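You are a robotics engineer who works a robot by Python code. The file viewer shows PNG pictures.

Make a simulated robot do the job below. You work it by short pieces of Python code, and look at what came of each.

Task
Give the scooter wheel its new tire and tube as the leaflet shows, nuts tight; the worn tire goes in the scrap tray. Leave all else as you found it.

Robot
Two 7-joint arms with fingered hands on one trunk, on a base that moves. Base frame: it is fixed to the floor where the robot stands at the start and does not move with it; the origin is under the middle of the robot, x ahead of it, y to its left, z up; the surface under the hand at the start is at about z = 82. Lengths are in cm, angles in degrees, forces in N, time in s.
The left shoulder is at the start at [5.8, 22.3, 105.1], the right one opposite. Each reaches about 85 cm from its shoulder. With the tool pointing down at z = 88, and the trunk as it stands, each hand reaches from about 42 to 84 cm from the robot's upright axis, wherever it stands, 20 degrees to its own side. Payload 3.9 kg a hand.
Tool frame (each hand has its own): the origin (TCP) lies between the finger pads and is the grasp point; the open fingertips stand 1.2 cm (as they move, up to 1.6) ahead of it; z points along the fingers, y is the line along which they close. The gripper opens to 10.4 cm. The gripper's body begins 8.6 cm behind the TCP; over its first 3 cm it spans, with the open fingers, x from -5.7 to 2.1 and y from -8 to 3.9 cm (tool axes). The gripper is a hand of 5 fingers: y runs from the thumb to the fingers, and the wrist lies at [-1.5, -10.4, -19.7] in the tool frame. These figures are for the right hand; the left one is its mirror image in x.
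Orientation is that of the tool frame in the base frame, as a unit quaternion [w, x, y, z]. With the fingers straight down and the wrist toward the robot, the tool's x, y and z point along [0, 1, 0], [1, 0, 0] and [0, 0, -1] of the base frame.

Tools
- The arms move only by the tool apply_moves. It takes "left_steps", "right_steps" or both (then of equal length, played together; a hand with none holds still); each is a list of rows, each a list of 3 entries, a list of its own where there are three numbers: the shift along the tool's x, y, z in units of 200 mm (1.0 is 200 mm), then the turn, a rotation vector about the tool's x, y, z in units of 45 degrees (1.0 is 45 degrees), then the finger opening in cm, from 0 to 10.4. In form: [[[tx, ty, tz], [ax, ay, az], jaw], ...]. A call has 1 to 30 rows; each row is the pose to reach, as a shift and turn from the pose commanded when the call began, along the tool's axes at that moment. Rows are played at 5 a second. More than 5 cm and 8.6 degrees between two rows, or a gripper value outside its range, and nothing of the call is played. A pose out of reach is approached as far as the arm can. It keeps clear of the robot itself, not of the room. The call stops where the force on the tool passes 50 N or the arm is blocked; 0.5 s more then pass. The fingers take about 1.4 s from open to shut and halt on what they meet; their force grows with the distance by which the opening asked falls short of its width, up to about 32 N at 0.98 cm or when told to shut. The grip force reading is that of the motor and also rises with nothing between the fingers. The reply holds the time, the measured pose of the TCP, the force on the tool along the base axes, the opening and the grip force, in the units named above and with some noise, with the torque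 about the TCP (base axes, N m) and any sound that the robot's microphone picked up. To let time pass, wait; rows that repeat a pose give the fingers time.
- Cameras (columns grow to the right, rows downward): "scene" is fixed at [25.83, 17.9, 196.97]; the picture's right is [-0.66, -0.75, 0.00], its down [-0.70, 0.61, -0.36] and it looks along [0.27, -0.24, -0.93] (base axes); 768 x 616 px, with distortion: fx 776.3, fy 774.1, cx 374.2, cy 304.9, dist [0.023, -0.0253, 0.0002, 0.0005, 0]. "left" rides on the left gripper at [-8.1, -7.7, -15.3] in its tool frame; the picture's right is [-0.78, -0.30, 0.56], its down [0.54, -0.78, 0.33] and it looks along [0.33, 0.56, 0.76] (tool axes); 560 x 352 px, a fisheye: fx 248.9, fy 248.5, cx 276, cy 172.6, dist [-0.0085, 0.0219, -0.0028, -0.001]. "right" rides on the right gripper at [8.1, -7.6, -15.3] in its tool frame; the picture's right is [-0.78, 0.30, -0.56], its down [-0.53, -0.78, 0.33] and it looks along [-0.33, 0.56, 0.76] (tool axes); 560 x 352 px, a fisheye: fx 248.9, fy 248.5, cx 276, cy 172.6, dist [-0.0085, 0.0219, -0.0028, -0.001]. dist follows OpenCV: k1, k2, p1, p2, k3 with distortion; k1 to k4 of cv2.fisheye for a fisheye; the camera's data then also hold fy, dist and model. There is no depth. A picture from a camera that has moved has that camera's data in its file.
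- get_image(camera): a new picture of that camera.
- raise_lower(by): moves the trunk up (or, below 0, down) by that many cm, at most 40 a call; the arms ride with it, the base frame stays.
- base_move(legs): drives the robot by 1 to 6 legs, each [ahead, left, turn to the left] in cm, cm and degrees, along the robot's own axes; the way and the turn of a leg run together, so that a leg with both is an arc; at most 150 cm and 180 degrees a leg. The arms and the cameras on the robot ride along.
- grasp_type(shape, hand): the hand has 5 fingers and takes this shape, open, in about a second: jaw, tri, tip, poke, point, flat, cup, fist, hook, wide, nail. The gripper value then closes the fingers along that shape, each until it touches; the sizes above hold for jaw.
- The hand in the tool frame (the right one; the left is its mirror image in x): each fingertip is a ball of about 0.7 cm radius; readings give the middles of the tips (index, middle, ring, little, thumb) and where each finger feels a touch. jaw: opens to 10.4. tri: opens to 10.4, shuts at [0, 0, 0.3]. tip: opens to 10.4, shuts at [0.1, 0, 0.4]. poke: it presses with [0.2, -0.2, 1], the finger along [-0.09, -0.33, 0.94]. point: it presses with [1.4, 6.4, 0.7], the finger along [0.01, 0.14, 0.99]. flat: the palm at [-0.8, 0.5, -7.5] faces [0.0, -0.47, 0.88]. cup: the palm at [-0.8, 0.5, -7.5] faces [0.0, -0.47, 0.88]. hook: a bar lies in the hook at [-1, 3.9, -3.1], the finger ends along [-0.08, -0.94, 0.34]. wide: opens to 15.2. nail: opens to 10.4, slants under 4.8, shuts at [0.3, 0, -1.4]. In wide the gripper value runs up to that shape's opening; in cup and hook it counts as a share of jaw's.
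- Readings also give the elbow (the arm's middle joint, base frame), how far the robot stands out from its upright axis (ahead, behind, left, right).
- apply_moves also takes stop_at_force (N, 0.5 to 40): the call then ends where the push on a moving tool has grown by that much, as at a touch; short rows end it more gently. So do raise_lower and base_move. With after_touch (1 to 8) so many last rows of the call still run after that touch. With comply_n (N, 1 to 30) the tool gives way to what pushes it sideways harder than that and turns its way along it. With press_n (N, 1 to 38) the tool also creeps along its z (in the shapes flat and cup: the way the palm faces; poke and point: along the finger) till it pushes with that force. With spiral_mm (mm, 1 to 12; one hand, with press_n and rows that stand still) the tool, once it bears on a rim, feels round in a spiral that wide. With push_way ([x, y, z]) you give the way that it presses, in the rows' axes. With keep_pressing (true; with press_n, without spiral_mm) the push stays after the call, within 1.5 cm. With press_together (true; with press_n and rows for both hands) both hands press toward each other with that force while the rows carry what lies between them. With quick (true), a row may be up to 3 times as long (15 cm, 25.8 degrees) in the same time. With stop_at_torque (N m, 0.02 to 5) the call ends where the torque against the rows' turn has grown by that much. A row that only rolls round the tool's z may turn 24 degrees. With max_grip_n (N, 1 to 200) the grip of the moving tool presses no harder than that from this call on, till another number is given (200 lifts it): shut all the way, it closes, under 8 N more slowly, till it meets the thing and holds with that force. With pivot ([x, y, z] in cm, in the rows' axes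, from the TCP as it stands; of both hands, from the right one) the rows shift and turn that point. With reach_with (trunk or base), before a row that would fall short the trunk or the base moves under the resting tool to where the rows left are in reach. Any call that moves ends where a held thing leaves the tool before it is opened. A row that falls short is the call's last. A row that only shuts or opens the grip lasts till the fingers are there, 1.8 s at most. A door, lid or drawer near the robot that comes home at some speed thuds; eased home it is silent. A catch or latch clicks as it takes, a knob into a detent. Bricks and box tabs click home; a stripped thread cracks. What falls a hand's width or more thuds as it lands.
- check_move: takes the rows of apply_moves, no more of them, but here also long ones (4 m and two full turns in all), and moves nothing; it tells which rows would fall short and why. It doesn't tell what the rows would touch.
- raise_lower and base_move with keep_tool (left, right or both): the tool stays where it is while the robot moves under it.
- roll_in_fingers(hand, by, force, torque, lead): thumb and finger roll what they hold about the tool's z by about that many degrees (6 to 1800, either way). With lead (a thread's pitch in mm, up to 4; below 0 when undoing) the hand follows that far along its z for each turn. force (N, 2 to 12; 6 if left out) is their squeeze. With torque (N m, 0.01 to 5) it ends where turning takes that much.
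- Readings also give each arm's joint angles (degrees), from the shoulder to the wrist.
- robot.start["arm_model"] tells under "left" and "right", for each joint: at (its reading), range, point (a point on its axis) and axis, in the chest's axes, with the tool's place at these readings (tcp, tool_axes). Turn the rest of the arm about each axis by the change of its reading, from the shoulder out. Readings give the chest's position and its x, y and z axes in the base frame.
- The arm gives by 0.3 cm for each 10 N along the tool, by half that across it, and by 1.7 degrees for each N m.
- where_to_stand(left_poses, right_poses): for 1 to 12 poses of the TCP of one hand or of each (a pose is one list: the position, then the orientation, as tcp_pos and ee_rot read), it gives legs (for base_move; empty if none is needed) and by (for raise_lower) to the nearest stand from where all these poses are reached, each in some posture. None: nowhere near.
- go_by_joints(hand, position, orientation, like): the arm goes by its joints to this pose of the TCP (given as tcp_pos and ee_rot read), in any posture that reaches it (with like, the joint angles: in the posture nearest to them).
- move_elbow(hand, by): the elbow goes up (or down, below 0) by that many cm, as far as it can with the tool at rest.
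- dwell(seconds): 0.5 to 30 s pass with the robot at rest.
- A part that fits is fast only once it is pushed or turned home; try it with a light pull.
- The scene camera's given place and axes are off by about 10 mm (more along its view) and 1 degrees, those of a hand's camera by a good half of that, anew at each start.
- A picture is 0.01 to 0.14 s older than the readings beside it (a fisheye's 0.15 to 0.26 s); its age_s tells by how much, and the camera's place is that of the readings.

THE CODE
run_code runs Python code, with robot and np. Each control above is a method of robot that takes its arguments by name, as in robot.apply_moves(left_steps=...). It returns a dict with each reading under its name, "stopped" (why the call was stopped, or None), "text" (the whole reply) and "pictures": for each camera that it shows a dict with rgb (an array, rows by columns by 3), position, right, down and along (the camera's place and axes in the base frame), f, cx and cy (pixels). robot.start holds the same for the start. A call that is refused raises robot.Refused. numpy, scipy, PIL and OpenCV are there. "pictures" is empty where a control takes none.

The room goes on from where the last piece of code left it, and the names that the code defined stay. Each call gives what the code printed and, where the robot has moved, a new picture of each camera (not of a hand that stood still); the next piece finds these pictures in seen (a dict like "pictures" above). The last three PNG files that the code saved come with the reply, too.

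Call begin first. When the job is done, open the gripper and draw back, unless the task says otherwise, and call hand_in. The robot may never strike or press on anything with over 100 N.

Request:
begin()

```text
The code runs in /workdir/runs/start0.
time: 0.0
left_tcp_pos: [59.59, 11.18, 109.19]
left_ee_rot: [-0.001, 0.707, 0.707, 0.0]
left_wrist_force: [0.4, 0.5, -0.2]
left_wrist_torque: [0.0, 0.01, -0.03]
left_gripper_width: 10.36
left_gripper_force: 0.1
left_shape: jaw
left_fingertips: [[-0.61, 5.8, 0.32], [1.13, 5.91, 0.37], [2.75, 5.92, -0.05], [4.25, 5.72, -1.87], [0.04, -5.81, 0.21]]
left_joint angles: [99.0, 14.6, -39.1, 81.6, 43.2, -115.2, 38.9]
left_elbow: [38.12, 29.54, 106.32]
right_tcp_pos: [40.31, -34.01, 109.82]
right_ee_rot: [0.0, 0.707, 0.707, 0.001]
right_wrist_force: [0.8, 0.9, 1.1]
right_wrist_torque: [0.0, 0.01, 0.0]
right_gripper_width: 10.37
right_gripper_force: 0.0
right_shape: jaw
right_fingertips: [[0.62, 5.86, 0.35], [-1.07, 5.86, 0.39], [-2.83, 5.95, 0.05], [-4.24, 5.74, -1.94], [0.08, -5.91, 0.26]]
right_joint angles: [97.8, 66.5, -32.2, 116.2, -94.4, 115.3, -138.8]
right_elbow: [19.91, -51.75, 106.11]
trunk travel left (down, up): [-17.5, 21.6]
robot x, y, heading: [0.11, -0.12, 0.1]
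stands out: [67.2, 42.3, 36.9, 59.9]
chest position: [2.06, -0.03, 105.73]
chest axes: [[0.9857, 0.0002, -0.1685], [0.0, 1.0, 0.0013], [0.1685, -0.0013, 0.9857]]
at 0 s; pictures: scene, right, left
```

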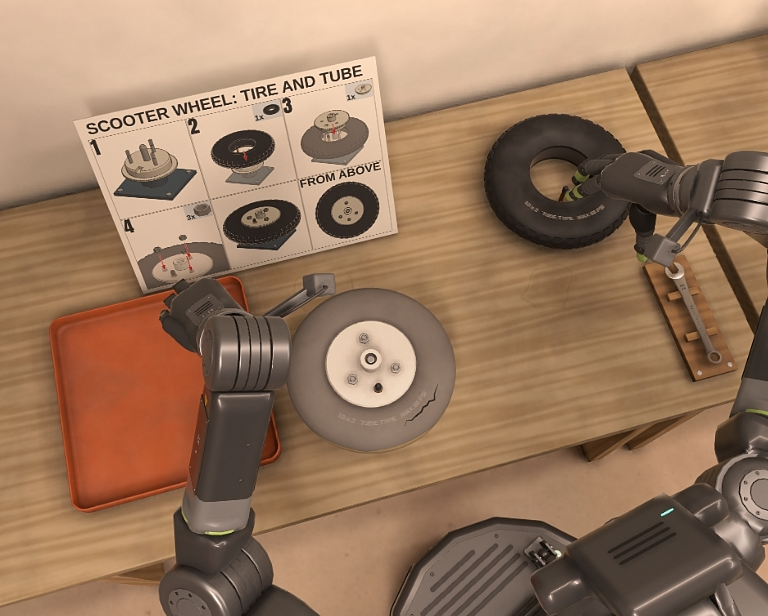

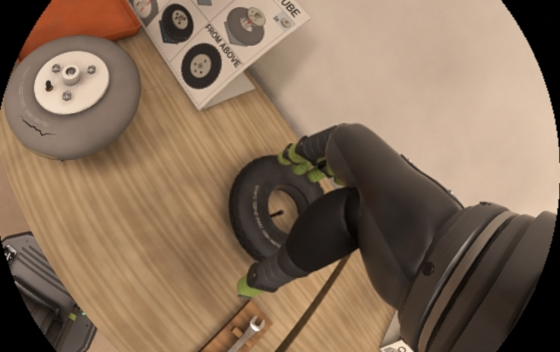

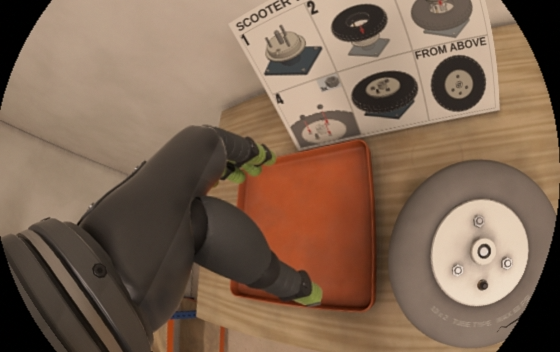

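```python
from PIL import Image
import cv2, json
S=robot.start
print(S.keys())
for k,v in S['pictures'].items():
    print(k,{a:(b if a!='rgb' else b.shape) for a,b in v.items()})
def crop(im,x0,y0,x1,y1,s,name):
    a=Image.fromarray(np.asarray(im)[y0:y1,x0:x1]).resize((int((x1-x0)*s),int((y1-y0)*s)),Image.LANCZOS); a.save(name)
im=S['pictures']['scene']['rgb']
crop(im,70,50,410,300,4,'a.png')
crop(im,280,275,470,465,6,'b.png')
crop(im,470,100,768,400,4,'c.png')
print(json.dumps(S['arm_model'],default=lambda o:np.asarray(o).tolist()))
```

```text
dict_keys(['stopped', 'text', 'time', 'left_tcp_pos', 'left_ee_rot', 'left_wrist_force', 'left_wrist_torque', 'left_gripper_width', 'left_gripper_force', 'left_shape', 'left_fingertips', 'left_joint angles', 'left_elbow', 'right_tcp_pos', 'right_ee_rot', 'right_wrist_force', 'right_wrist_torque', 'right_gripper_width', 'right_gripper_force', 'right_shape', 'right_fingertips', 'right_joint angles', 'right_elbow', 'trunk travel left (down, up)', 'robot x, y, heading', 'stands out', 'chest position', 'chest axes', 'pictures', 'arm_model'])
scene {'position': array([ 25.83,  17.9 , 196.97]), 'right': array([-0.6574, -0.7536,  0.    ]), 'down': array([-0.7037,  0.6139, -0.3578]), 'along': array([ 0.2696, -0.2352, -0.9338]), 'f': 776.3, 'cx': 374.2, 'cy': 304.9, 'fy': 774.1, 'dist': array([ 0.023 , -0.0253,  0.0002,  0.0005,  0.    ]), 'model': 'radial', 'age_s': 0.134, 'rgb': (616, 768, 3)}
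right {'position': array([ 32.66, -25.85, 125.13]), 'right': array([ 0.2955, -0.7771,  0.5557]), 'down': array([-0.7769, -0.5339, -0.3335]), 'along': array([ 0.5559, -0.3331, -0.7615]), 'f': 248.9, 'cx': 276.0, 'cy': 172.6, 'fy': 248.5, 'dist': array([-0.0085,  0.0219, -0.0028, -0.001 ]), 'model': 'fisheye', 'age_s': 0.202, 'rgb': (352, 560, 3)}
left {'position': array([ 51.99,   3.12, 124.66]), 'right': array([-0.297 , -0.776 , -0.5565]), 'down': array([-0.7779,  0.5347, -0.3302]), 'along': array([ 0.5537,  0.3348, -0.7625]), 'f': 248.9, 'cx': 276.0, 'cy': 172.6, 'fy': 248.5, 'dist': array([-0.0085,  0.0219, -0.0028, -0.001 ]), 'model': 'fisheye', 'age_s': 0.211, 'rgb': (352, 560, 3)}
{"left": {"at": [99.02, 14.59, -39.12, 81.57, 43.2, -115.22, 38.89], "range": [[-66.0, 170.0], [-23.0, 147.0], [-147.0, 147.0], [2.0, 144.0], [-164.0, 164.0], [-115.0, 115.0], [-172.0, 172.0]], "point": [[3.78, 15.49, 0.02], [3.79, 22.44, 0.01], [13.18, 24.92, 1.51], [35.16, 29.48, 6.61], [38.71, 24.68, 14.48], [42.28, 13.04, 31.06], [46.28, 13.03, 27.28]], "axis": [[-0.0002, -1.0, 0.0013], [-0.1587, 0.0013, 0.9873], [-0.9555, -0.2519, -0.1533], [0.2929, -0.7517, -0.5909], [-0.1733, 0.566, -0.8059], [-0.4301, -0.7797, -0.4551], [-0.7277, 0.0011, 0.6859]], "slides": [false, false, false, false, false, false, false], "tcp": [55.9, 11.5, 13.38], "tool_axes": [[-0.0007, 1.0, -0.0023], [0.9857, 0.001, 0.1684], [0.1684, -0.0022, -0.9857]]}, "right": {"at": [97.84, 66.49, -32.24, 116.21, -94.43, 115.27, -138.82], "range": [[-66.0, 170.0], [-23.0, 147.0], [-147.0, 147.0], [2.0, 144.0], [-164.0, 164.0], [-115.0, 115.0], [-172.0, 172.0]], "point": [[3.78, -15.22, 0.06], [3.78, -22.17, 0.07], [7.66, -31.18, 0.62], [17.45, -51.78, 3.72], [19.98, -47.46, 12.24], [23.18, -35.18, 28.42], [27.19, -35.2, 24.66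]], "axis": [[-0.0002, -1.0, 0.0013], [0.1384, -0.0013, -0.9904], [0.3949, -0.917, 0.0564], [-0.842, -0.3367, 0.4215], [0.1553, 0.597, 0.7871], [-0.45, 0.752, -0.4816], [0.7289, -0.0023, -0.6846]], "slides": [false, false, false, false, false, false, false], "tcp": [36.83, -33.74, 10.76], "tool_axes": [[0.001, 1.0, -0.0022], [0.9854, -0.0006, 0.1702], [0.1701, -0.0024, -0.9854]]}}
at 0 s; pictures: a.png, b.png, c.png
```

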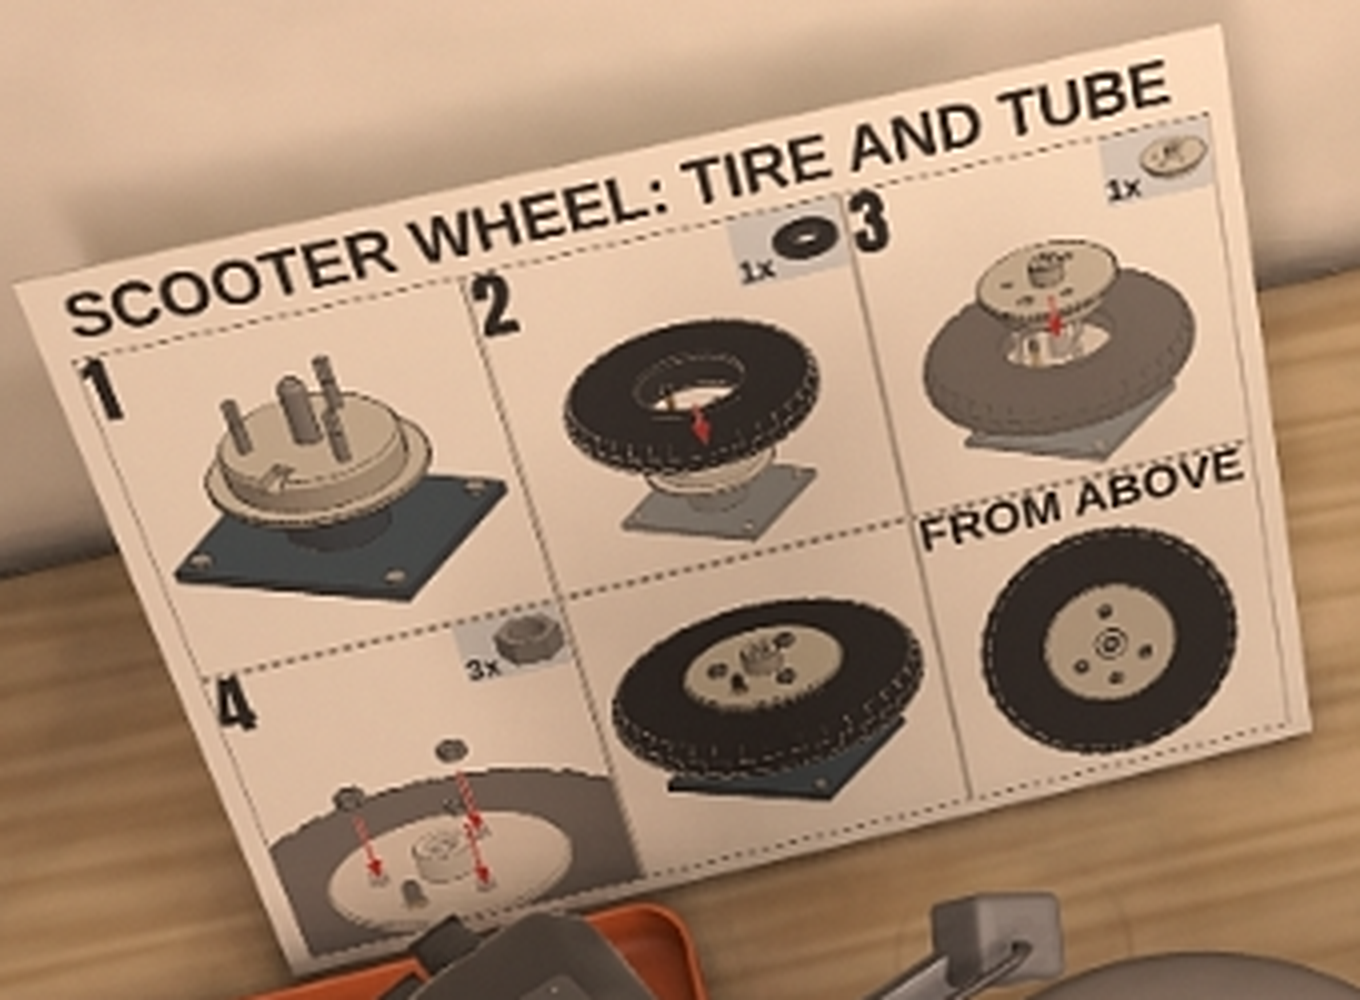

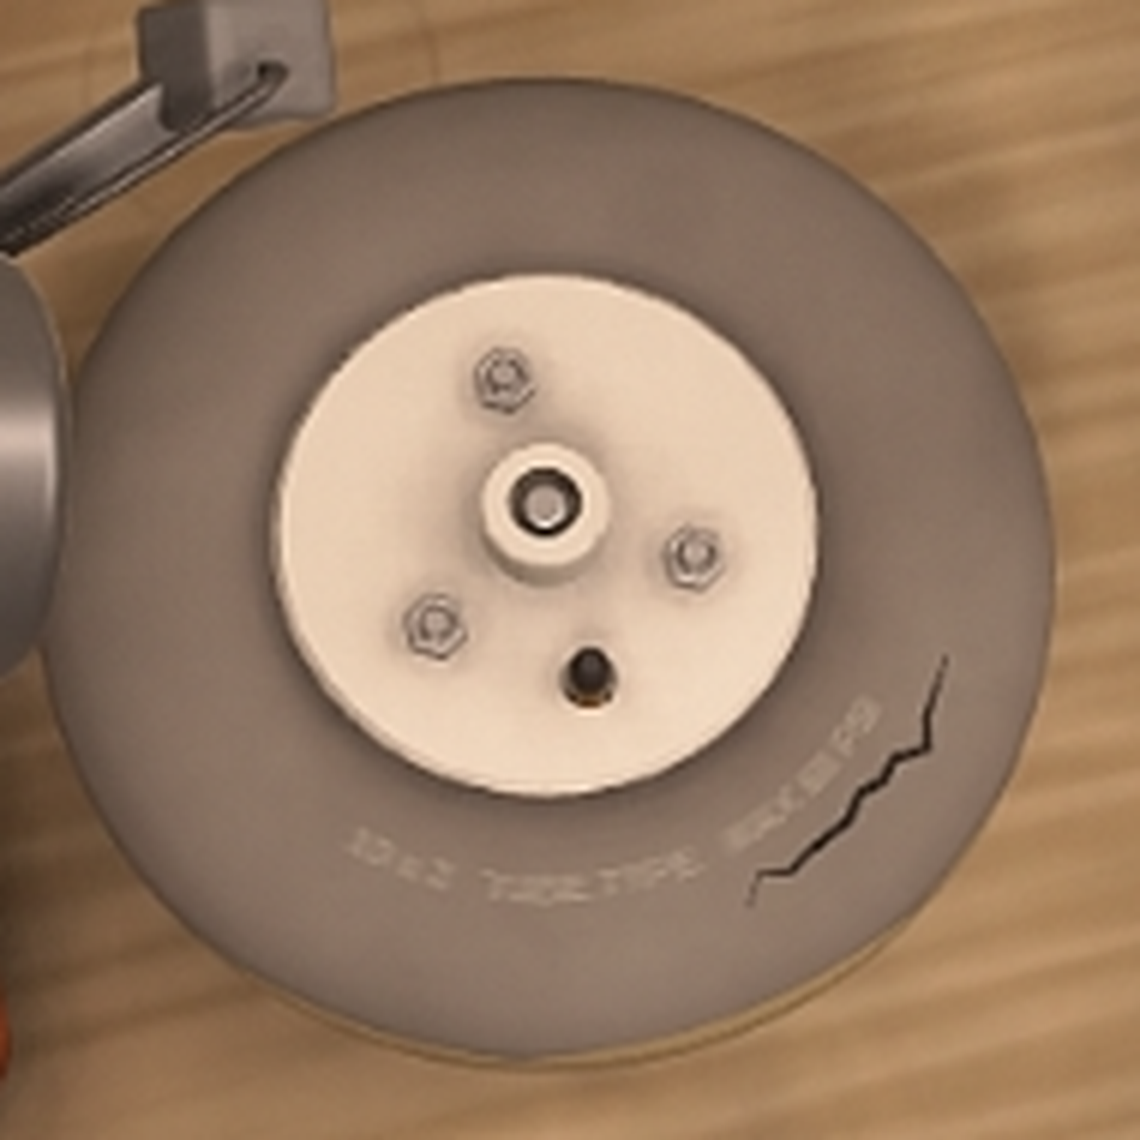

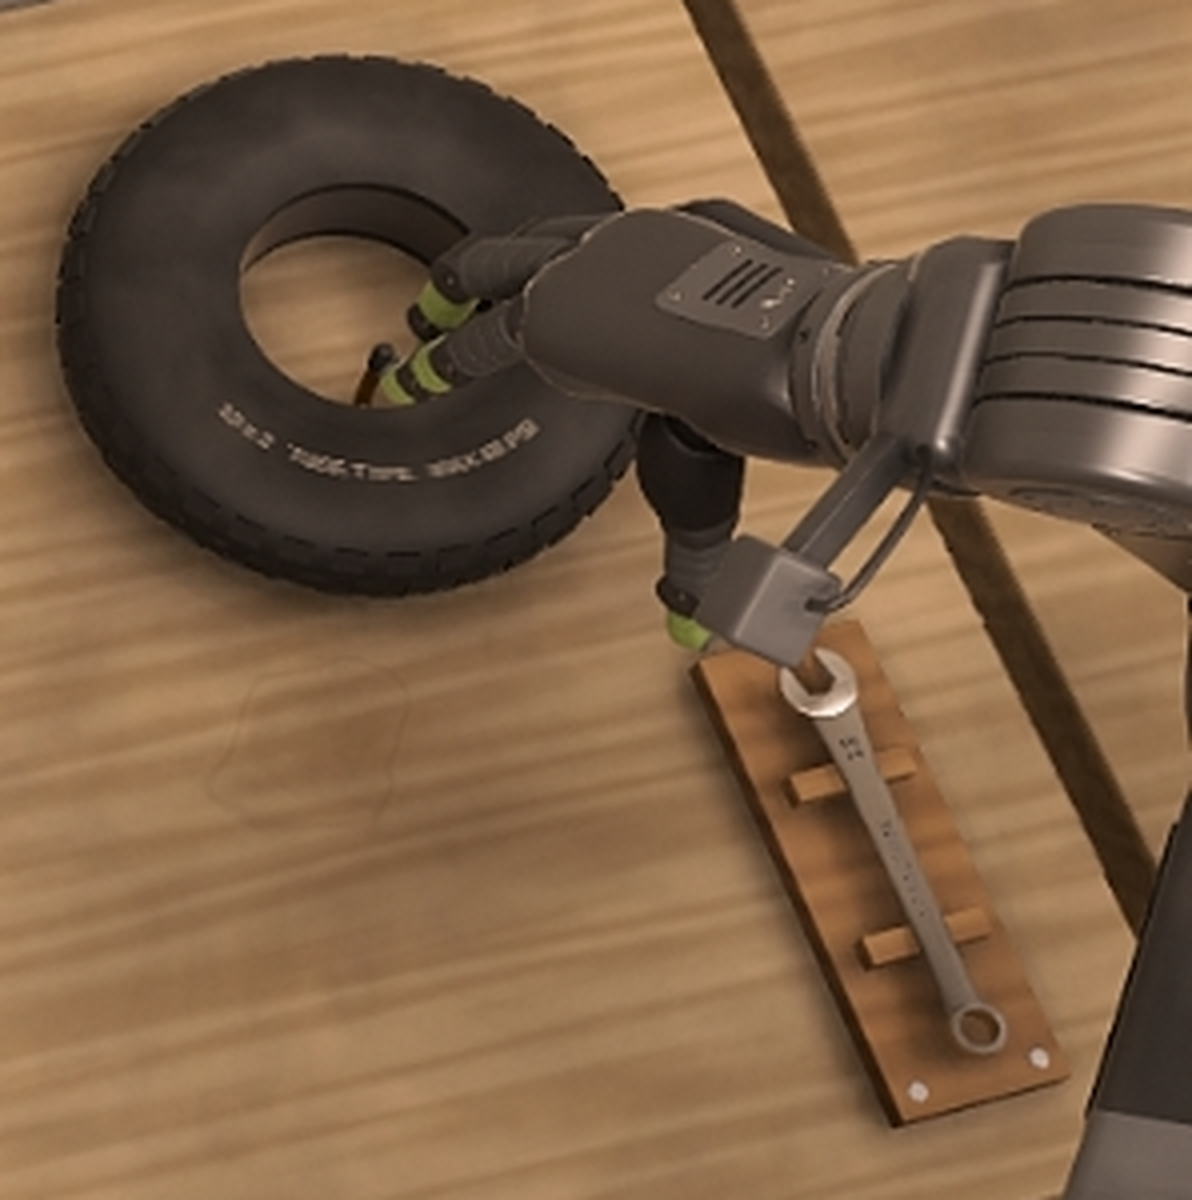

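```python
import time
from scipy.spatial.transform import Rotation as Rot
np.set_printoptions(precision=2,suppress=True,linewidth=160)
def Kof(c): return np.array([[c['f'],0,c['cx']],[0,c.get('fy',c['f']),c['cy']],[0,0,1.]])
def Rof(c):
    M=np.array([c['right'],c['down'],c['along']],float).T
    u,s,vt=np.linalg.svd(M); return u@vt
def ray(c,uv):
    p=np.array(uv,float).reshape(-1,1,2)
    if c['model']=='fisheye': n=cv2.fisheye.undistortPoints(p,Kof(c),np.array(c['dist'],float))
    else: n=cv2.undistortPoints(p,Kof(c),np.array(c['dist'],float))
    n=n.reshape(-1,2); d=np.c_[n,np.ones(len(n))]@Rof(c).T
    d/=np.linalg.norm(d,axis=1)[:,None]
    return d[0] if np.ndim(uv)==1 else d
def bp(c,uv,z):
    d=ray(c,uv); P=np.array(c['position'],float)
    if d.ndim==1: return P+d*(z-P[2])/d[2]
    return P+d*((z-P[2])/d[:,2])[:,None]
def proj(c,X):
    X=np.array(X,float); one=X.ndim==1
    Xc=(X.reshape(-1,3)-np.array(c['position']))@Rof(c)
    if c['model']=='fisheye':
        r=np.hypot(Xc[:,0],Xc[:,1]); th=np.arctan2(r,Xc[:,2]); k=c['dist']
        td=th*(1+k[0]*th**2+k[1]*th**4+k[2]*th**6+k[3]*th**8)
        uv=np.c_[c['f']*td*Xc[:,0]/np.maximum(r,1e-9)+c['cx'],c['fy']*td*Xc[:,1]/np.maximum(r,1e-9)+c['cy']]
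    else:
        uv=cv2.projectPoints(Xc.reshape(-1,1,3),np.zeros(3),np.zeros(3),Kof(c),np.array(c['dist'],float))[0].reshape(-1,2)
    return uv[0] if one else uv
def tri(obs):
    A=np.zeros((3,3));b=np.zeros(3);L=[]
    for c,uv in obs:
        d=ray(c,uv);P=np.array(c['position']);M=np.eye(3)-np.outer(d,d);A+=M;b+=M@P;L.append((M,P))
    X=np.linalg.solve(A,b)
    return X,[round(float(np.linalg.norm(M@(X-P))),2) for M,P in L]
sc=S['pictures']['scene'];lc=S['pictures']['left'];rc=S['pictures']['right']
crop(lc['rgb'],380,150,560,352,5,'a.png')
crop(rc['rgb'],0,20,160,180,6,'b.png')
crop(rc['rgb'],190,140,350,352,5,'c.png')
for n,o in dict(hub=[(371,358.5),(484,250),(72,72)],n1=[(364,338),(479,220),(56,68)],n2=[(395.7,367),(507,263),(91,70)],n3=[(352.6,379),(457,270),(67,96)]).items():
    print(n,tri([(sc,o[0]),(lc,o[1])]),tri([(sc,o[0]),(rc,o[2])]))
for n,uv in dict(tray1=(52,322),tray2=(240,278),tray3=(282,458),tray4=(75,512),tire=(556,180),wr_open=(675,271),wr_ring=(715,357),edge1=(0,612),edge2=(740,402),back1=(0,210),back2=(630,67),leaf1=(143,293),leaf2=(398,233)).items():
    print(n,bp(sc,uv,82),bp(sc,uv,85))
```

```text
hub (array([49.65, -2.72, 95.06]), [0.45, 0.45]) (array([50.19, -2.73, 92.74]), [0.05, 0.05])
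n1 (array([52.72, -4.04, 94.53]), [0.45, 0.45]) (array([49.91, -2.6 , 96.08]), [2.29, 2.29])
n2 (array([46.73, -4.62, 94.19]), [0.43, 0.43]) (array([48.94, -5.34, 94.32]), [2.5, 2.5])
n3 (array([49.37,  0.8 , 93.26]), [0.45, 0.45]) (array([50.97, -0.07, 84.05]), [0.59, 0.59])
tray1 [90.08 28.92 82.  ] [88.41 28.63 85.  ]
tray2 [76.7   2.14 82.  ] [75.37  2.55 85.  ]
tray3 [49.71 15.09 82.  ] [49.08 15.17 85.  ]
tray4 [63.21 42.24 82.  ] [62.23 41.61 85.  ]
tire [ 55.92 -49.05  82.  ] [ 55.13 -47.3   85.  ]
wr_open [ 31.65 -51.34  82.  ] [ 31.5  -49.54  85.  ]
wr_ring [ 18.04 -44.94  82.  ] [ 18.24 -43.3   85.  ]
edge1 [58.7  57.34 82.  ] [57.84 56.31 85.  ]
edge2 [ 10.96 -42.26  82.  ] [ 11.35 -40.69  85.  ]
back1 [112.56  24.59  82.  ] [110.29  24.42  85.  ]
back2 [ 63.4  -75.62  82.  ] [ 62.42 -73.18  85.  ]
leaf1 [84.77 15.36 82.  ] [83.24 15.43 85.  ]
leaf2 [ 66.02 -22.35  82.  ] [ 64.97 -21.3   85.  ]
at 0 s; pictures: a.png, b.png, c.png
```

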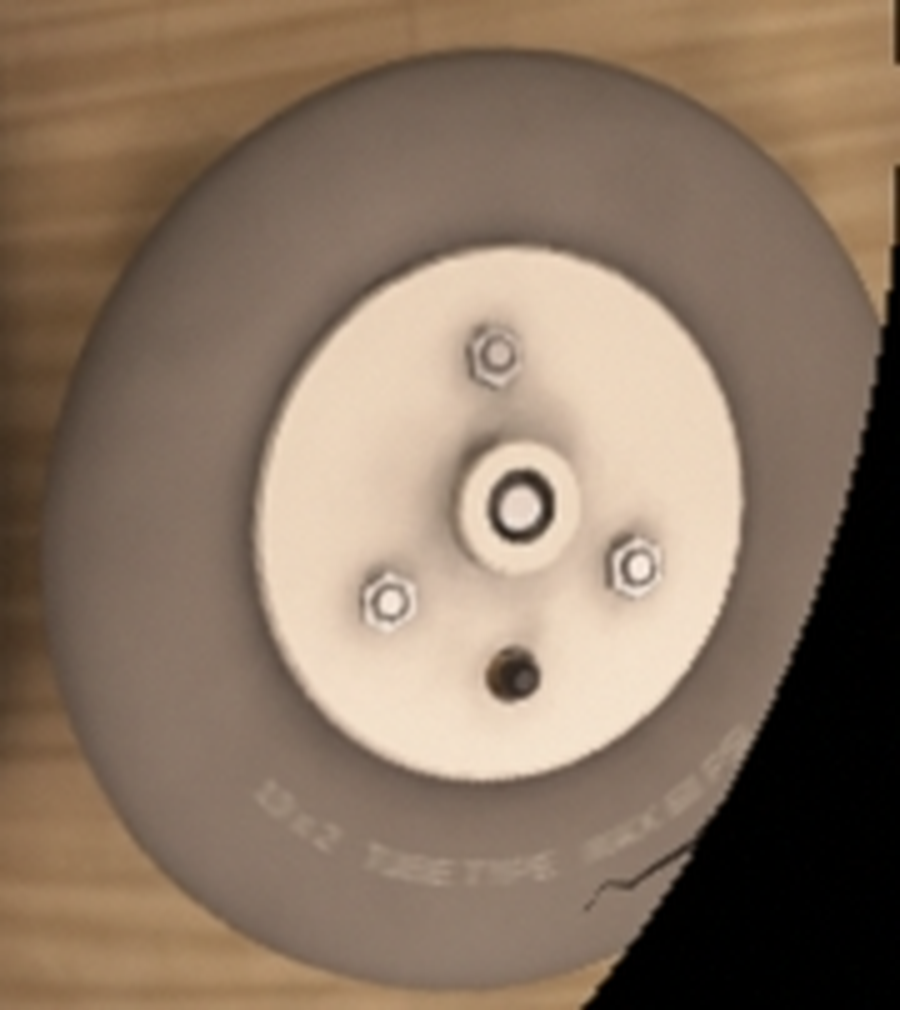

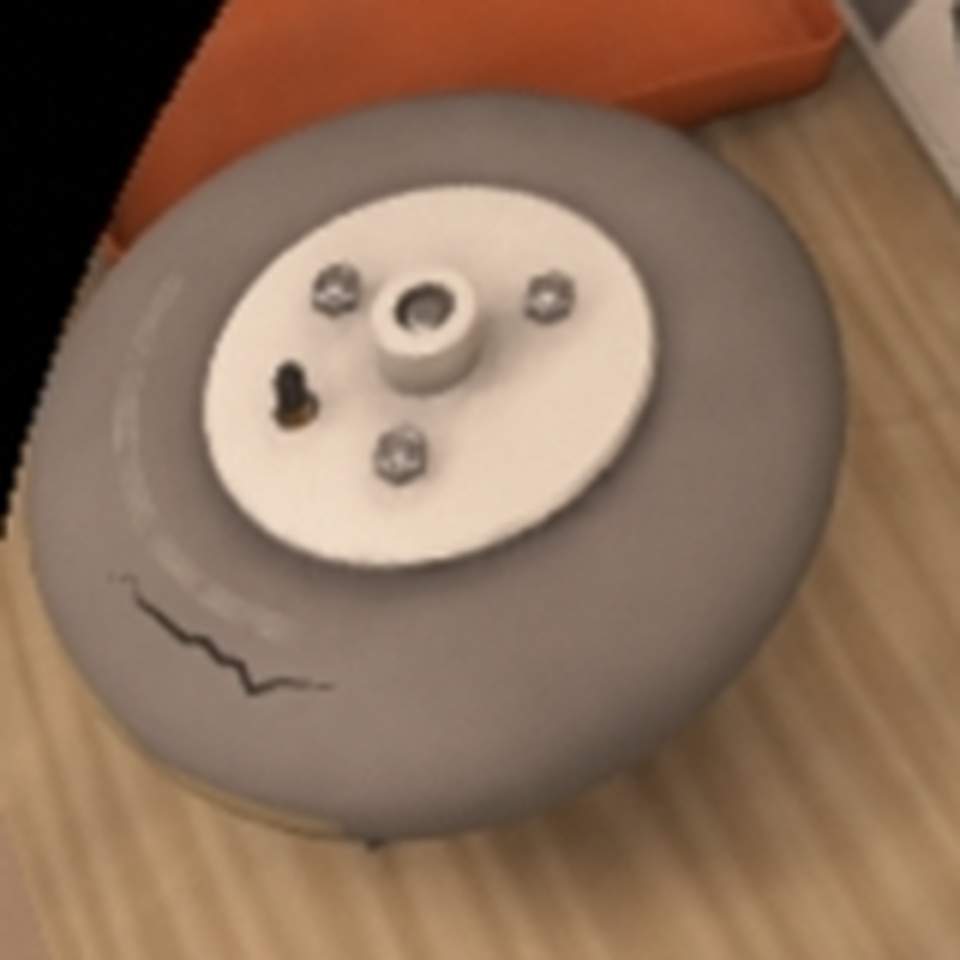

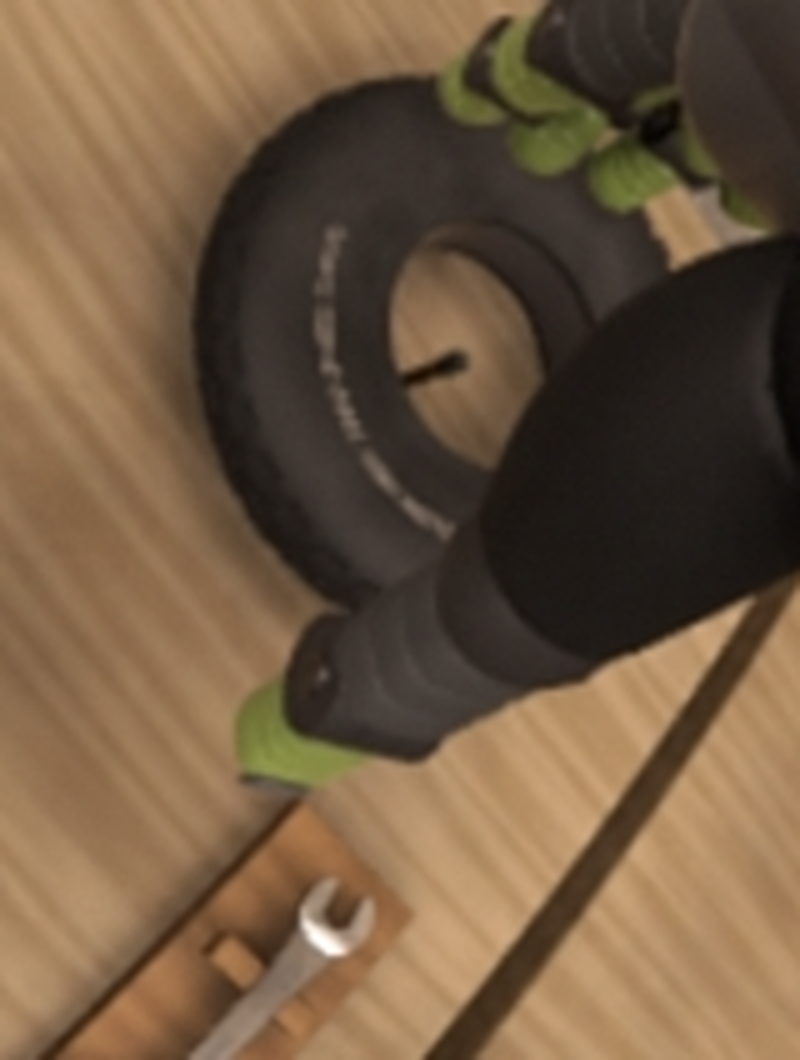

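```python
import copy, pickle
def q2R(q): return Rot.from_quat([q[1],q[2],q[3],q[0]]).as_matrix()
def R2q(R):
    q=Rot.from_matrix(R).as_quat(); return [float(q[3]),float(q[0]),float(q[1]),float(q[2])]
def Rz(a): return Rot.from_euler('z',a,degrees=True).as_matrix()
def Rx(a): return Rot.from_euler('x',a,degrees=True).as_matrix()
def Ry(a): return Rot.from_euler('y',a,degrees=True).as_matrix()
R0=np.array([[0,1,0],[1,0,0],[0,0,-1.]]).T
def down(yaw,pitch=0,roll=0):
    # yaw: heading of tool y (thumb->fingers); pitch>0: fingers point forward (toward +y)
    return Rz(yaw)@R0@Rx(-pitch)@Ry(roll)
ST={k:v for k,v in S.items() if k not in('pictures','arm_model')}
LOG=[]
def upd(r):
    for k,v in r.items():
        if k!='pictures': ST[k]=v
    return r
def P(h): return np.array(ST[h+'_tcp_pos'],float)
def RR(h): return q2R(ST[h+'_ee_rot'])
def yawof(R): return float(np.degrees(np.arctan2(R[1,1],R[0,1])))
def show(h,r=None):
    R=RR(h)
    print(h,'p',P(h),'yaw %.1f'%yawof(R),'z',R[:,2],'F',np.array(ST[h+'_wrist_force']),'T',np.array(ST[h+'_wrist_torque']),'w',ST[h+'_gripper_width'],'gf',ST[h+'_gripper_force'],'stop:',ST.get('stopped'))
JAW={'left':10.4,'right':10.4}
def rows_to(p0,Ra,wps,jaw0,step=3.0,astep=7.0):
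    rows=[];pc,Rc,jc=p0,Ra,jaw0
    for (p,R,j) in wps:
        p=np.array(p,float)
        rv=Rot.from_matrix(Rc.T@R).as_rotvec()
        n=max(1,int(np.ceil(max(np.linalg.norm(p-pc)/step,np.degrees(np.linalg.norm(rv))/astep))))
        for i in range(1,n+1):
            t=i/n; pi=pc+(p-pc)*t; Ri=Rc@Rot.from_rotvec(rv*t).as_matrix()
            rows.append((pi,Ri,j))
        pc,Rc,jc=p,R,j
    return rows
def enc(p0,Ra,rows):
    return [[[float(x) for x in Ra.T@(p-p0)/20],[float(x) for x in Rot.from_matrix(Ra.T@R).as_rotvec(degrees=True)/45],float(j)] for p,R,j in rows]
def move(h,p=None,R=None,jaw=None,step=3.0,astep=7.0,hold=0,wps=None,quiet=False,**kw):
    p0,Ra=P(h),RR(h)
    if jaw is None: jaw=JAW[h]
    JAW[h]=jaw
    if wps is None: wps=[(p0 if p is None else p,Ra if R is None else R,jaw)]
    else: wps=[(w[0],w[1],jaw) for w in wps]
    rows=rows_to(p0,Ra,wps,jaw,step,astep); rows+= [rows[-1]]*hold
    while rows:
        part,rows=rows[:30],rows[30:]
        r=upd(robot.apply_moves(**{h+'_steps':enc(p0,Ra,part)},**kw))
        if r['stopped']: break
        p0,Ra=part[-1][0],part[-1][1]
    if not quiet: show(h)
    return r
def rel(h,d=(0,0,0),jaw=None,n=None,step=3.0,hold=0,quiet=False,**kw):
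    # shift in base axes from the commanded pose
    if jaw is None: jaw=JAW[h]
    JAW[h]=jaw
    d=np.array(d,float); t=RR(h).T@d/20
    if n is None: n=max(1,int(np.ceil(np.linalg.norm(d)/step)))
    rows=[[[float(x) for x in t*i/n],[0,0,0],float(jaw)] for i in range(1,n+1)]; rows+=[rows[-1]]*hold
    r=upd(robot.apply_moves(**{h+'_steps':rows},**kw))
    if not quiet: show(h)
    return r
def chk(h,p,R):
    p0,Ra=P(h),RR(h)
    r=robot.check_move(**{h+'_steps':enc(p0,Ra,[(np.array(p,float),R,JAW[h])])}); return r['text']
AM=S['arm_model']
def fk(h,q,chest=None):
    m=AM[h]; R=np.eye(3); t=np.zeros(3); pts=[];axs=[]
    for i in range(7):
        a=np.array(m['axis'][i]);a=a/np.linalg.norm(a); p=np.array(m['point'][i])
        pts.append(R@p+t);axs.append(R@a)
        Ri=Rot.from_rotvec(a*np.radians(q[i]-m['at'][i])).as_matrix()
        t=R@(p-Ri@p)+t; R=R@Ri
    p=R@np.array(m['tcp'])+t; Rt=R@np.array(m['tool_axes']).T
    cp,cR=chest if chest else (np.array(ST['chest position']),np.array(ST['chest axes']).T)
    return cR@p+cp,cR@Rt,np.array(pts)@cR.T+cp,np.array(axs)@cR.T
from scipy.optimize import least_squares
def ik(h,p,R,q0=None,chest=None,w=0.002):
    rg=np.array(AM[h]['range']); q0=np.clip(np.array(ST[h+'_joint angles'] if q0 is None else q0,float),rg[:,0]+1.1,rg[:,1]-1.1)
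    def f(q):
        a,B,_,_=fk(h,q,chest); return np.r_[a-p,Rot.from_matrix(R.T@B).as_rotvec()*20,w*(q-q0)]
    s=least_squares(f,q0,bounds=(rg[:,0]+1,rg[:,1]-1),max_nfev=60)
    return s.x,float(np.linalg.norm(s.fun[:6]))
for h in('left','right'):
    a,B,pts,_=fk(h,ST[h+'_joint angles']); print(a,P(h),pts)
r=robot.get_image(camera='right'); print(r.keys()); print(r['text'])
for yaw in (-60,-30,0,30,60,90,120,150):
    print(yaw,ik('right',np.array([50,-3,95.]),down(yaw)),ik('left',np.array([50,-3,95.]),down(-yaw)))
```

```text
[ 59.42  11.46 109.51] [ 59.59  11.18 109.19] [[  5.79  15.46 105.13]
 [  5.8   22.41 105.13]
 [ 15.31  24.89 105.03]
 [ 37.83  29.45 106.35]
 [ 42.65  24.65 113.5 ]
 [ 48.96  12.99 129.23]
 [ 52.27  12.98 124.83]]
[ 40.16 -33.79 110.08] [ 40.31 -34.01 109.82] [[  5.8  -15.25 105.13]
 [  5.8  -22.2  105.13]
 [  9.71 -31.21 105.01]
 [ 19.88 -51.81 106.38]
 [ 23.81 -47.51 114.36]
 [ 29.7  -35.26 129.79]
 [ 33.01 -35.27 125.4 ]]
dict_keys(['stopped', 'text', 'taken', 'pictures'])
taken
-60 (array([119.72,   6.95, -97.05,  89.41, -94.69, 114.  , -43.99]), 0.00226328170552199) (array([ 119.62,   -3.99,  -97.17,   78.13,   86.37, -114.  ,  135.55]), 0.002203754975079146)
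-30 (array([ 107.44,   15.18,  -81.35,  102.61, -115.43,  114.  ,  -71.56]), 0.001870847817581209) (array([ 108.15,    4.47,  -82.24,   93.22,   64.28, -114.  ,  110.02]), 0.0019089911194557394)
0 (array([  91.2 ,   19.8 ,  -62.33,  110.37, -128.72,  109.78, -107.14]), 0.0009673773977488958) (array([  88.63,    7.36,  -60.27,  102.82,   43.49, -114.  ,   71.86]), 0.0009552401353804844)
30 (array([  87.38,   26.2 ,  -56.84,  110.45, -119.02,   93.61, -137.61]), 0.0005526638490740097) (array([  79.43,    9.15,  -47.69,  104.7 ,   46.62, -104.56,   38.19]), 0.00043922227944546933)
60 (array([  94.16,   32.51,  -65.25,  102.85,  -95.56,   75.71, -171.  ]), 0.01133145894555312) (array([ 77.17,  10.02, -41.21,  98.33,  61.77, -97.68,   6.44]), 0.0006508347522683814)
90 (array([ 118.72,   35.48,  -97.25,  112.86,  -90.02,   50.49, -171.  ]), 8.787872248016006) (array([  77.12,    4.81,  -34.57,   85.38,   73.69, -103.4 ,  -26.34]), 0.001037839142944318)
120 (array([ 137.48,   10.31, -146.  ,   74.39, -163.  ,  -70.  , -108.11]), 4.787802027038707) (array([  81.95,   -1.2 ,  -33.4 ,   68.31,   82.11, -114.  ,  -56.21]), 0.0016418442769399084)
150 (array([  81.6 ,    9.66,  -37.98,  109.72,  -83.  ,  114.  , -171.  ]), 27.119667690233477) (array([  97.94,   -0.63,  -61.94,   49.45,  109.36, -114.  ,  -88.56]), 0.00545923957828913)
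at 0 s; pictures: none, as the robot has not moved
```

```python
move('left',[52,38,106],down(0))
move('right',[55,-10,103],down(0))
VIEWS={}
def snap(cam,name=None,n=4,still=True):
    ims=[];cs=[]
    for i in range(n):
        c=robot.get_image(camera=cam)['pictures'][cam]; ims.append(c['rgb'].astype(np.float32)); cs.append(c)
    c=dict(cs[-1])
    for k in('position','right','down','along'): c[k]=np.mean([x[k] for x in cs],0)
    c['rgbf']=np.mean(ims,0); c['rgb']=np.clip(c['rgbf']+.5,0,255).astype(np.uint8); c['cam']=cam
    if cam!='scene': c['tcp']=P(cam);c['R']=RR(cam)
    if name: VIEWS[name]=c
    return c
r=robot.dwell(seconds=0.5);upd(r);print(r['text'])
c=snap('right','r0')
for i in range(4):
    x=robot.get_image(camera='right')['pictures']['right'];print(x['position'],x['along'],x['age_s'])
u=proj(c,[50,-3,93]).astype(int);print(u)
crop(c['rgb'],max(0,u[0]-90),max(0,u[1]-90),u[0]+90,min(352,u[1]+90),5,'a.png')
```

```text
left p [ 52.06  38.21 106.1 ] yaw 0.0 z [-0.  0. -1.] F [-0.1  0.4 -0.9] T [-0.02  0.01  0.04] w 10.4 gf 0.1 stop: None
right p [ 54.82  -9.86 102.87] yaw 0.0 z [-0.  0. -1.] F [ 0.4  0.  -0.1] T [0.02 0.02 0.  ] w 10.38 gf 0.0 stop: None
time: 7.1
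left_tcp_pos: [52.03, 38.15, 106.18]
left_ee_rot: [-0.001, 0.707, 0.707, -0.001]
left_wrist_force: [-0.2, 0.1, 0.0]
left_mean force: [-0.13, 0.0, 0.23]
left_wrist_torque: [0.05, -0.03, 0.0]
left_gripper_width: 10.4
left_gripper_force: 0.1
left_shape: jaw
left_fingertips: [[-0.61, 5.8, 0.32], [1.13, 5.91, 0.37], [2.75, 5.92, -0.05], [4.25, 5.72, -1.87], [0.04, -5.81, 0.21]]
left_joint angles: [98.5, 64.0, -48.6, 97.1, 75.1, -98.2, 26.2]
left_elbow: [21.19, 51.2, 106.12]
right_tcp_pos: [54.83, -9.87, 102.87]
right_ee_rot: [-0.001, 0.707, 0.707, 0.0]
right_wrist_force: [0.1, -0.4, -1.0]
right_mean force: [0.05, 0.04, 0.39]
right_wrist_torque: [0.01, 0.01, -0.01]
right_gripper_width: 10.38
right_gripper_force: 0.1
right_shape: jaw
right_fingertips: [[0.62, 5.86, 0.35], [-1.07, 5.86, 0.39], [-2.83, 5.95, 0.05], [-4.24, 5.74, -1.94], [0.08, -5.91, 0.26]]
right_joint angles: [108.1, 30.5, -68.9, 100.0, -113.1, 99.2, -117.0]
right_elbow: [34.13, -37.03, 109.9]
trunk travel left (down, up): [-17.5, 21.6]
robot x, y, heading: [0.11, -0.12, 0.1]
stands out: [62.4, 42.3, 58.6, 44.5]
chest position: [2.0, 0.1, 105.81]
chest axes: [[0.9861, -0.0002, -0.166], [0.0, 1.0, -0.0012], [0.166, 0.0011, 0.9861]]
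[ 47.18  -1.62 118.07] [ 0.55 -0.34 -0.76] 0.187
[ 47.18  -1.62 118.07] [ 0.55 -0.34 -0.76] 0.187
[ 47.18  -1.62 118.07] [ 0.55 -0.34 -0.76] 0.187
[ 47.18  -1.62 118.07] [ 0.55 -0.34 -0.76] 0.187
[150 243]
at 7 s; pictures: scene, right, left, a.png
```

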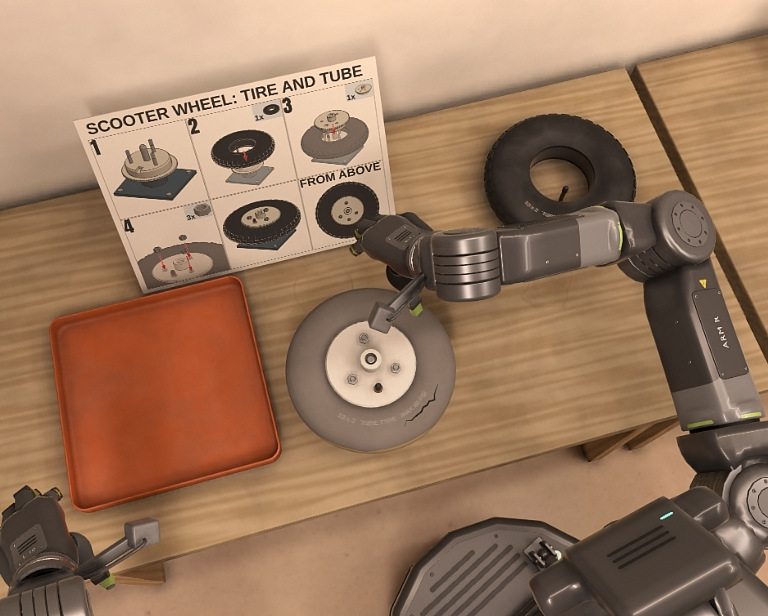

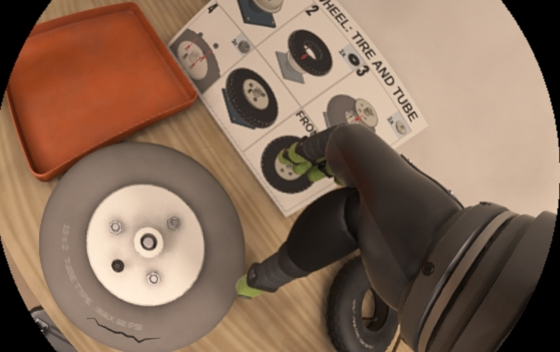

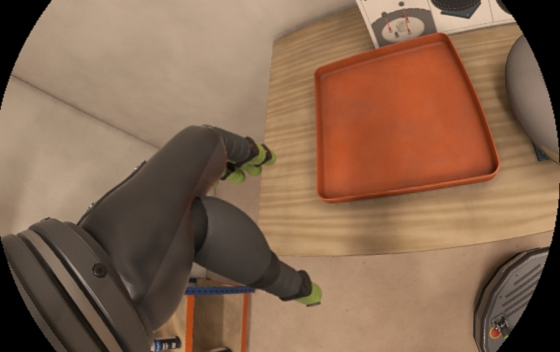

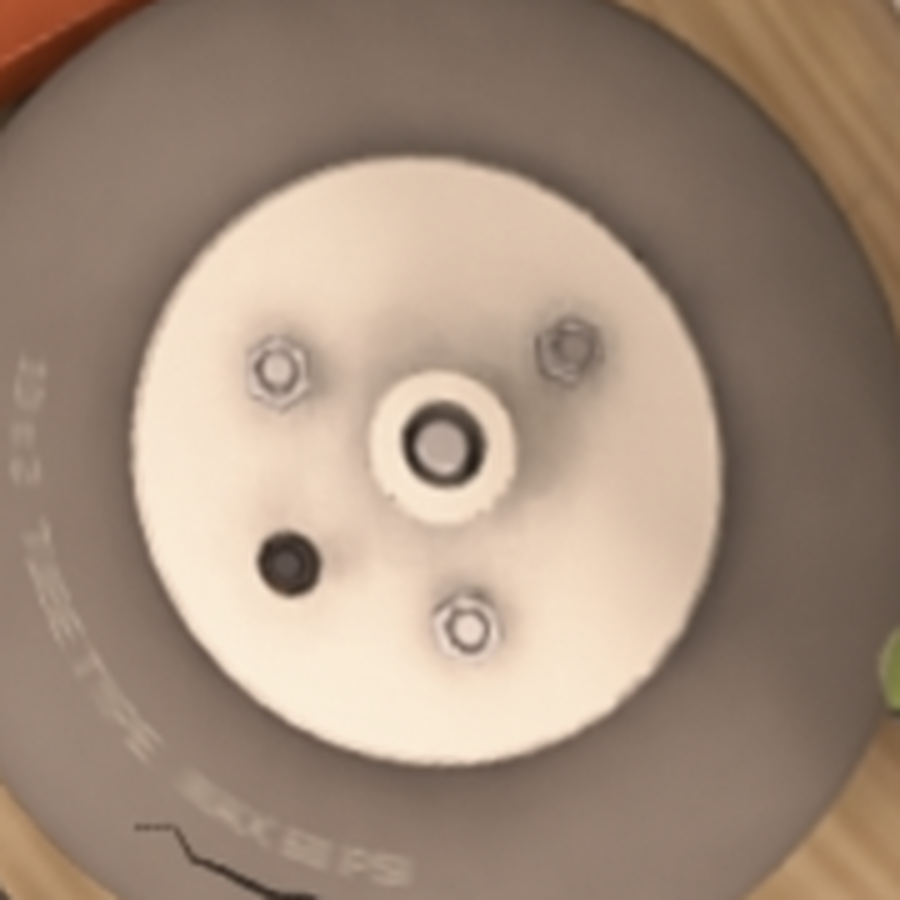

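```python
def camtool(c):
    return c['R'].T@(c['position']-c['tcp']), c['R'].T@Rof(c)
CT={'right':camtool(VIEWS['r0'])}
c=snap('left','l0');CT['left']=camtool(c)
print(CT)
def mkcam(h,p,R):
    t,M=CT[h];M2=R@M
    return dict(position=np.array(p)+R@t,right=M2[:,0],down=M2[:,1],along=M2[:,2],f=248.9,fy=248.5,cx=276.,cy=172.6,dist=np.array([-0.0085,0.0219,-0.0028,-0.001]),model='fisheye')
def viewpose(h,R,X,uv,d):
    c=mkcam(h,[0,0,0],R); return np.array(X)-ray(c,uv)*d-c['position']
HP=np.array([[0.6,5.9,.3],[-4.3,5.7,-1.9],[-2.8,6,0],[0,-6,.2],[8.1,-7.6,-15.3],[-1.5,-10.4,-19.7]])
U=np.array([.902,-.432,0]);V=np.array([.432,.902,0])
W=np.array([50,-2.7,93.])
PL=[]
for yaw,pit,rol,uv,d in [(0,0,0,(150,110),27),(-30,0,0,(140,200),24),(-30,15,0,(200,260),27),(0,20,0,(170,260),27),(30,20,0,(150,250),26),(30,0,0,(140,220),23),(55,0,0,(150,200),24),(55,-15,0,(170,170),25),(30,-10,15,(200,180),25),(10,0,20,(140,170),25),(10,0,-20,(170,230),24),(0,0,0,(240,200),30),(0,0,0,(220,70),33)]:
    R=down(yaw,pit,rol);p=viewpose('right',R,W,uv,d);pts=p+HP@R.T
    q,e=ik('right',p,R)
    print(yaw,pit,rol,p,'minz %.1f maxu %.1f'%(pts[:,2].min(),(pts@U).max()),q,round(e,2));PL.append((p,R))
```

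```text
{'right': (array([  8.27,  -7.67, -15.18]), array([[-0.77, -0.54, -0.34],
       [ 0.3 , -0.78,  0.56],
       [-0.56,  0.33,  0.76]])), 'left': (array([ -8.03,  -7.54, -15.23]), array([[-0.78,  0.53,  0.33],
       [-0.3 , -0.78,  0.56],
       [ 0.56,  0.33,  0.76]]))}
0 0 0 [ 43.82 -16.78 100.26] minz 100.0 maxu 53.8 [ 105.33   49.59  -64.29  127.48 -105.13  102.44 -108.19] 0.0
-30 0 0 [ 46.87 -12.1  101.1 ] minz 100.8 maxu 53.4 [ 117.27   31.65  -80.07  114.2  -104.17  114.    -75.22] 0.0
-30 15 0 [ 50.04  -4.34 104.24] minz 102.5 maxu 52.8 [ 125.45   14.48  -89.12  104.78 -111.67  114.    -70.36] 0.0
0 20 0 [ 50.94  -6.86 105.46] minz 103.2 maxu 55.2 [ 109.35   30.69  -69.96  119.67 -128.25  102.   -102.39] 0.0
30 20 0 [ 54.42  -7.69 104.83] minz 102.6 maxu 58.6 [  99.8    42.08  -62.18  112.73 -115.48   71.6  -139.12] 0.0
30 0 0 [ 57.59  -8.44 100.47] minz 100.2 maxu 62.4 [ 101.09   31.91  -64.93   92.21 -105.61   83.29 -151.92] 0.0
55 0 0 [ 58.14  -6.58 101.  ] minz 100.7 maxu 60.5 [ 108.27   32.41  -75.54   88.36  -90.03   71.6  -171.  ] 2.59
55 -15 0 [ 57.15  -7.74 101.1 ] minz 99.3 maxu 60.1 [ 109.53   25.62  -73.88   80.9   -90.02   87.96 -171.  ] 3.35
30 -10 15 [52.18 -9.98 99.06] minz 97.3 maxu 58.4 [  95.31   36.21  -58.05   94.08  -92.59   89.33 -147.54] 0.0
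10 0 20 [ 51.79 -16.01  96.89] minz 95.9 maxu 61.0 [  90.6    55.12  -60.34  112.   -101.05   73.78 -127.77] 0.0
10 0 -20 [ 53.35  -4.86 102.74] minz 102.3 maxu 56.8 [ 113.88   17.52  -77.54   96.46 -116.78  105.43 -125.81] 0.0
0 0 0 [ 45.11  -2.61 103.75] minz 103.5 maxu 48.8 [ 111.83   21.64  -67.84  111.99 -107.48  109.21  -97.04] 0.0
0 0 0 [ 33.23 -13.64  99.84] minz 99.5 maxu 42.9 [112.78  43.92 -62.14 143.   -90.86 109.97 -85.07] 0.41
at 7 s; pictures: none, as the robot has not moved
```

```python
def look(h,name,n=4):
    upd(robot.dwell(seconds=0.5))
    ps=[];Rs=[]
    c=snap(h,name,n); return c
sel=[(0,0,0,(150,110),27),(-30,0,0,(140,200),24),(-30,15,0,(200,260),27),(0,20,0,(170,260),27),(30,20,0,(150,250),26),(30,0,0,(140,220),23),(42,-10,0,(160,190),25),(30,-10,15,(200,180),28),(10,0,20,(140,170),29),(10,0,-20,(170,230),24),(0,0,0,(240,200),30)]
for i,(yaw,pit,rol,uv,d) in enumerate(sel):
    R=down(yaw,pit,rol);p=viewpose('right',R,W,uv,d)
    r=move('right',p,R,quiet=True)
    c=look('right','c%d'%i); print(i,p,P('right'),np.degrees(Rot.from_matrix(R.T@RR('right')).as_rotvec()),r['stopped'])
def mosaic(ims,nc,name):
    h=max(i.shape[0] for i in ims);w=max(i.shape[1] for i in ims)
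    M=np.zeros((h*((len(ims)+nc-1)//nc),w*nc,3),np.uint8)
    for k,i in enumerate(ims): M[h*(k//nc):h*(k//nc)+i.shape[0],w*(k%nc):w*(k%nc)+i.shape[1]]=i
    Image.fromarray(M).save(name)
def ortho(c,X,half,n,ex=(0,-1,0),ey=(-1,0,0)):
    # picture of a plane: right = ex, down = ey
    g=(np.arange(n)+.5)/n*2*half-half; a,b=np.meshgrid(g,g)
    pts=np.array(X,float)+a.reshape(-1,1)*np.array(ex)+b.reshape(-1,1)*np.array(ey)
    uv=proj(c,pts).astype(np.float32).reshape(n,n,2)
    return np.clip(cv2.remap(c['rgbf'] if 'rgbf' in c else c['rgb'].astype(np.float32),uv[...,0],uv[...,1],cv2.INTER_CUBIC),0,255).astype(np.uint8)
mosaic([ortho(VIEWS[k],W,7.5,300) for k in ['r0']+['c%d'%i for i in range(11)]],4,'a.png')
```

```text
0 [ 43.82 -16.78 100.26] [ 43.58 -16.83 100.45] [-0.16 -0.32  0.08] None
1 [ 46.87 -12.1  101.1 ] [ 46.99 -12.   101.1 ] [-0.16  0.04 -0.26] None
2 [ 50.04  -4.34 104.24] [ 50.03  -4.37 104.17] [ 0.6  -0.13  0.29] None
3 [ 50.94  -6.86 105.46] [ 51.08  -6.94 105.56] [-0.44  0.11 -0.15] None
4 [ 54.42  -7.69 104.83] [ 54.4   -7.68 104.89] [-0.03 -0.17  0.18] None
5 [ 57.59  -8.44 100.47] [ 57.82  -8.56 100.43] [-0.04  0.16  0.16] None
6 [ 56.79  -8.12 101.47] [ 56.5   -8.22 101.32] [ 0.47  0.09 -0.28] None
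7 [ 51.71 -10.71 101.93] [ 51.73 -10.69 102.01] [-0.25 -0.23 -0.  ] None
8 [ 50.8  -17.94 100.24] [ 50.8  -18.   100.23] [0.19 0.13 0.06] None
9 [ 53.35  -4.86 102.74] [ 53.38  -4.7  102.84] [-0.13 -0.2  -0.11] None
10 [ 45.11  -2.61 103.75] [ 45.22  -2.61 103.71] [0.16 0.16 0.  ] None
at 29 s; pictures: scene, right, a.png
```

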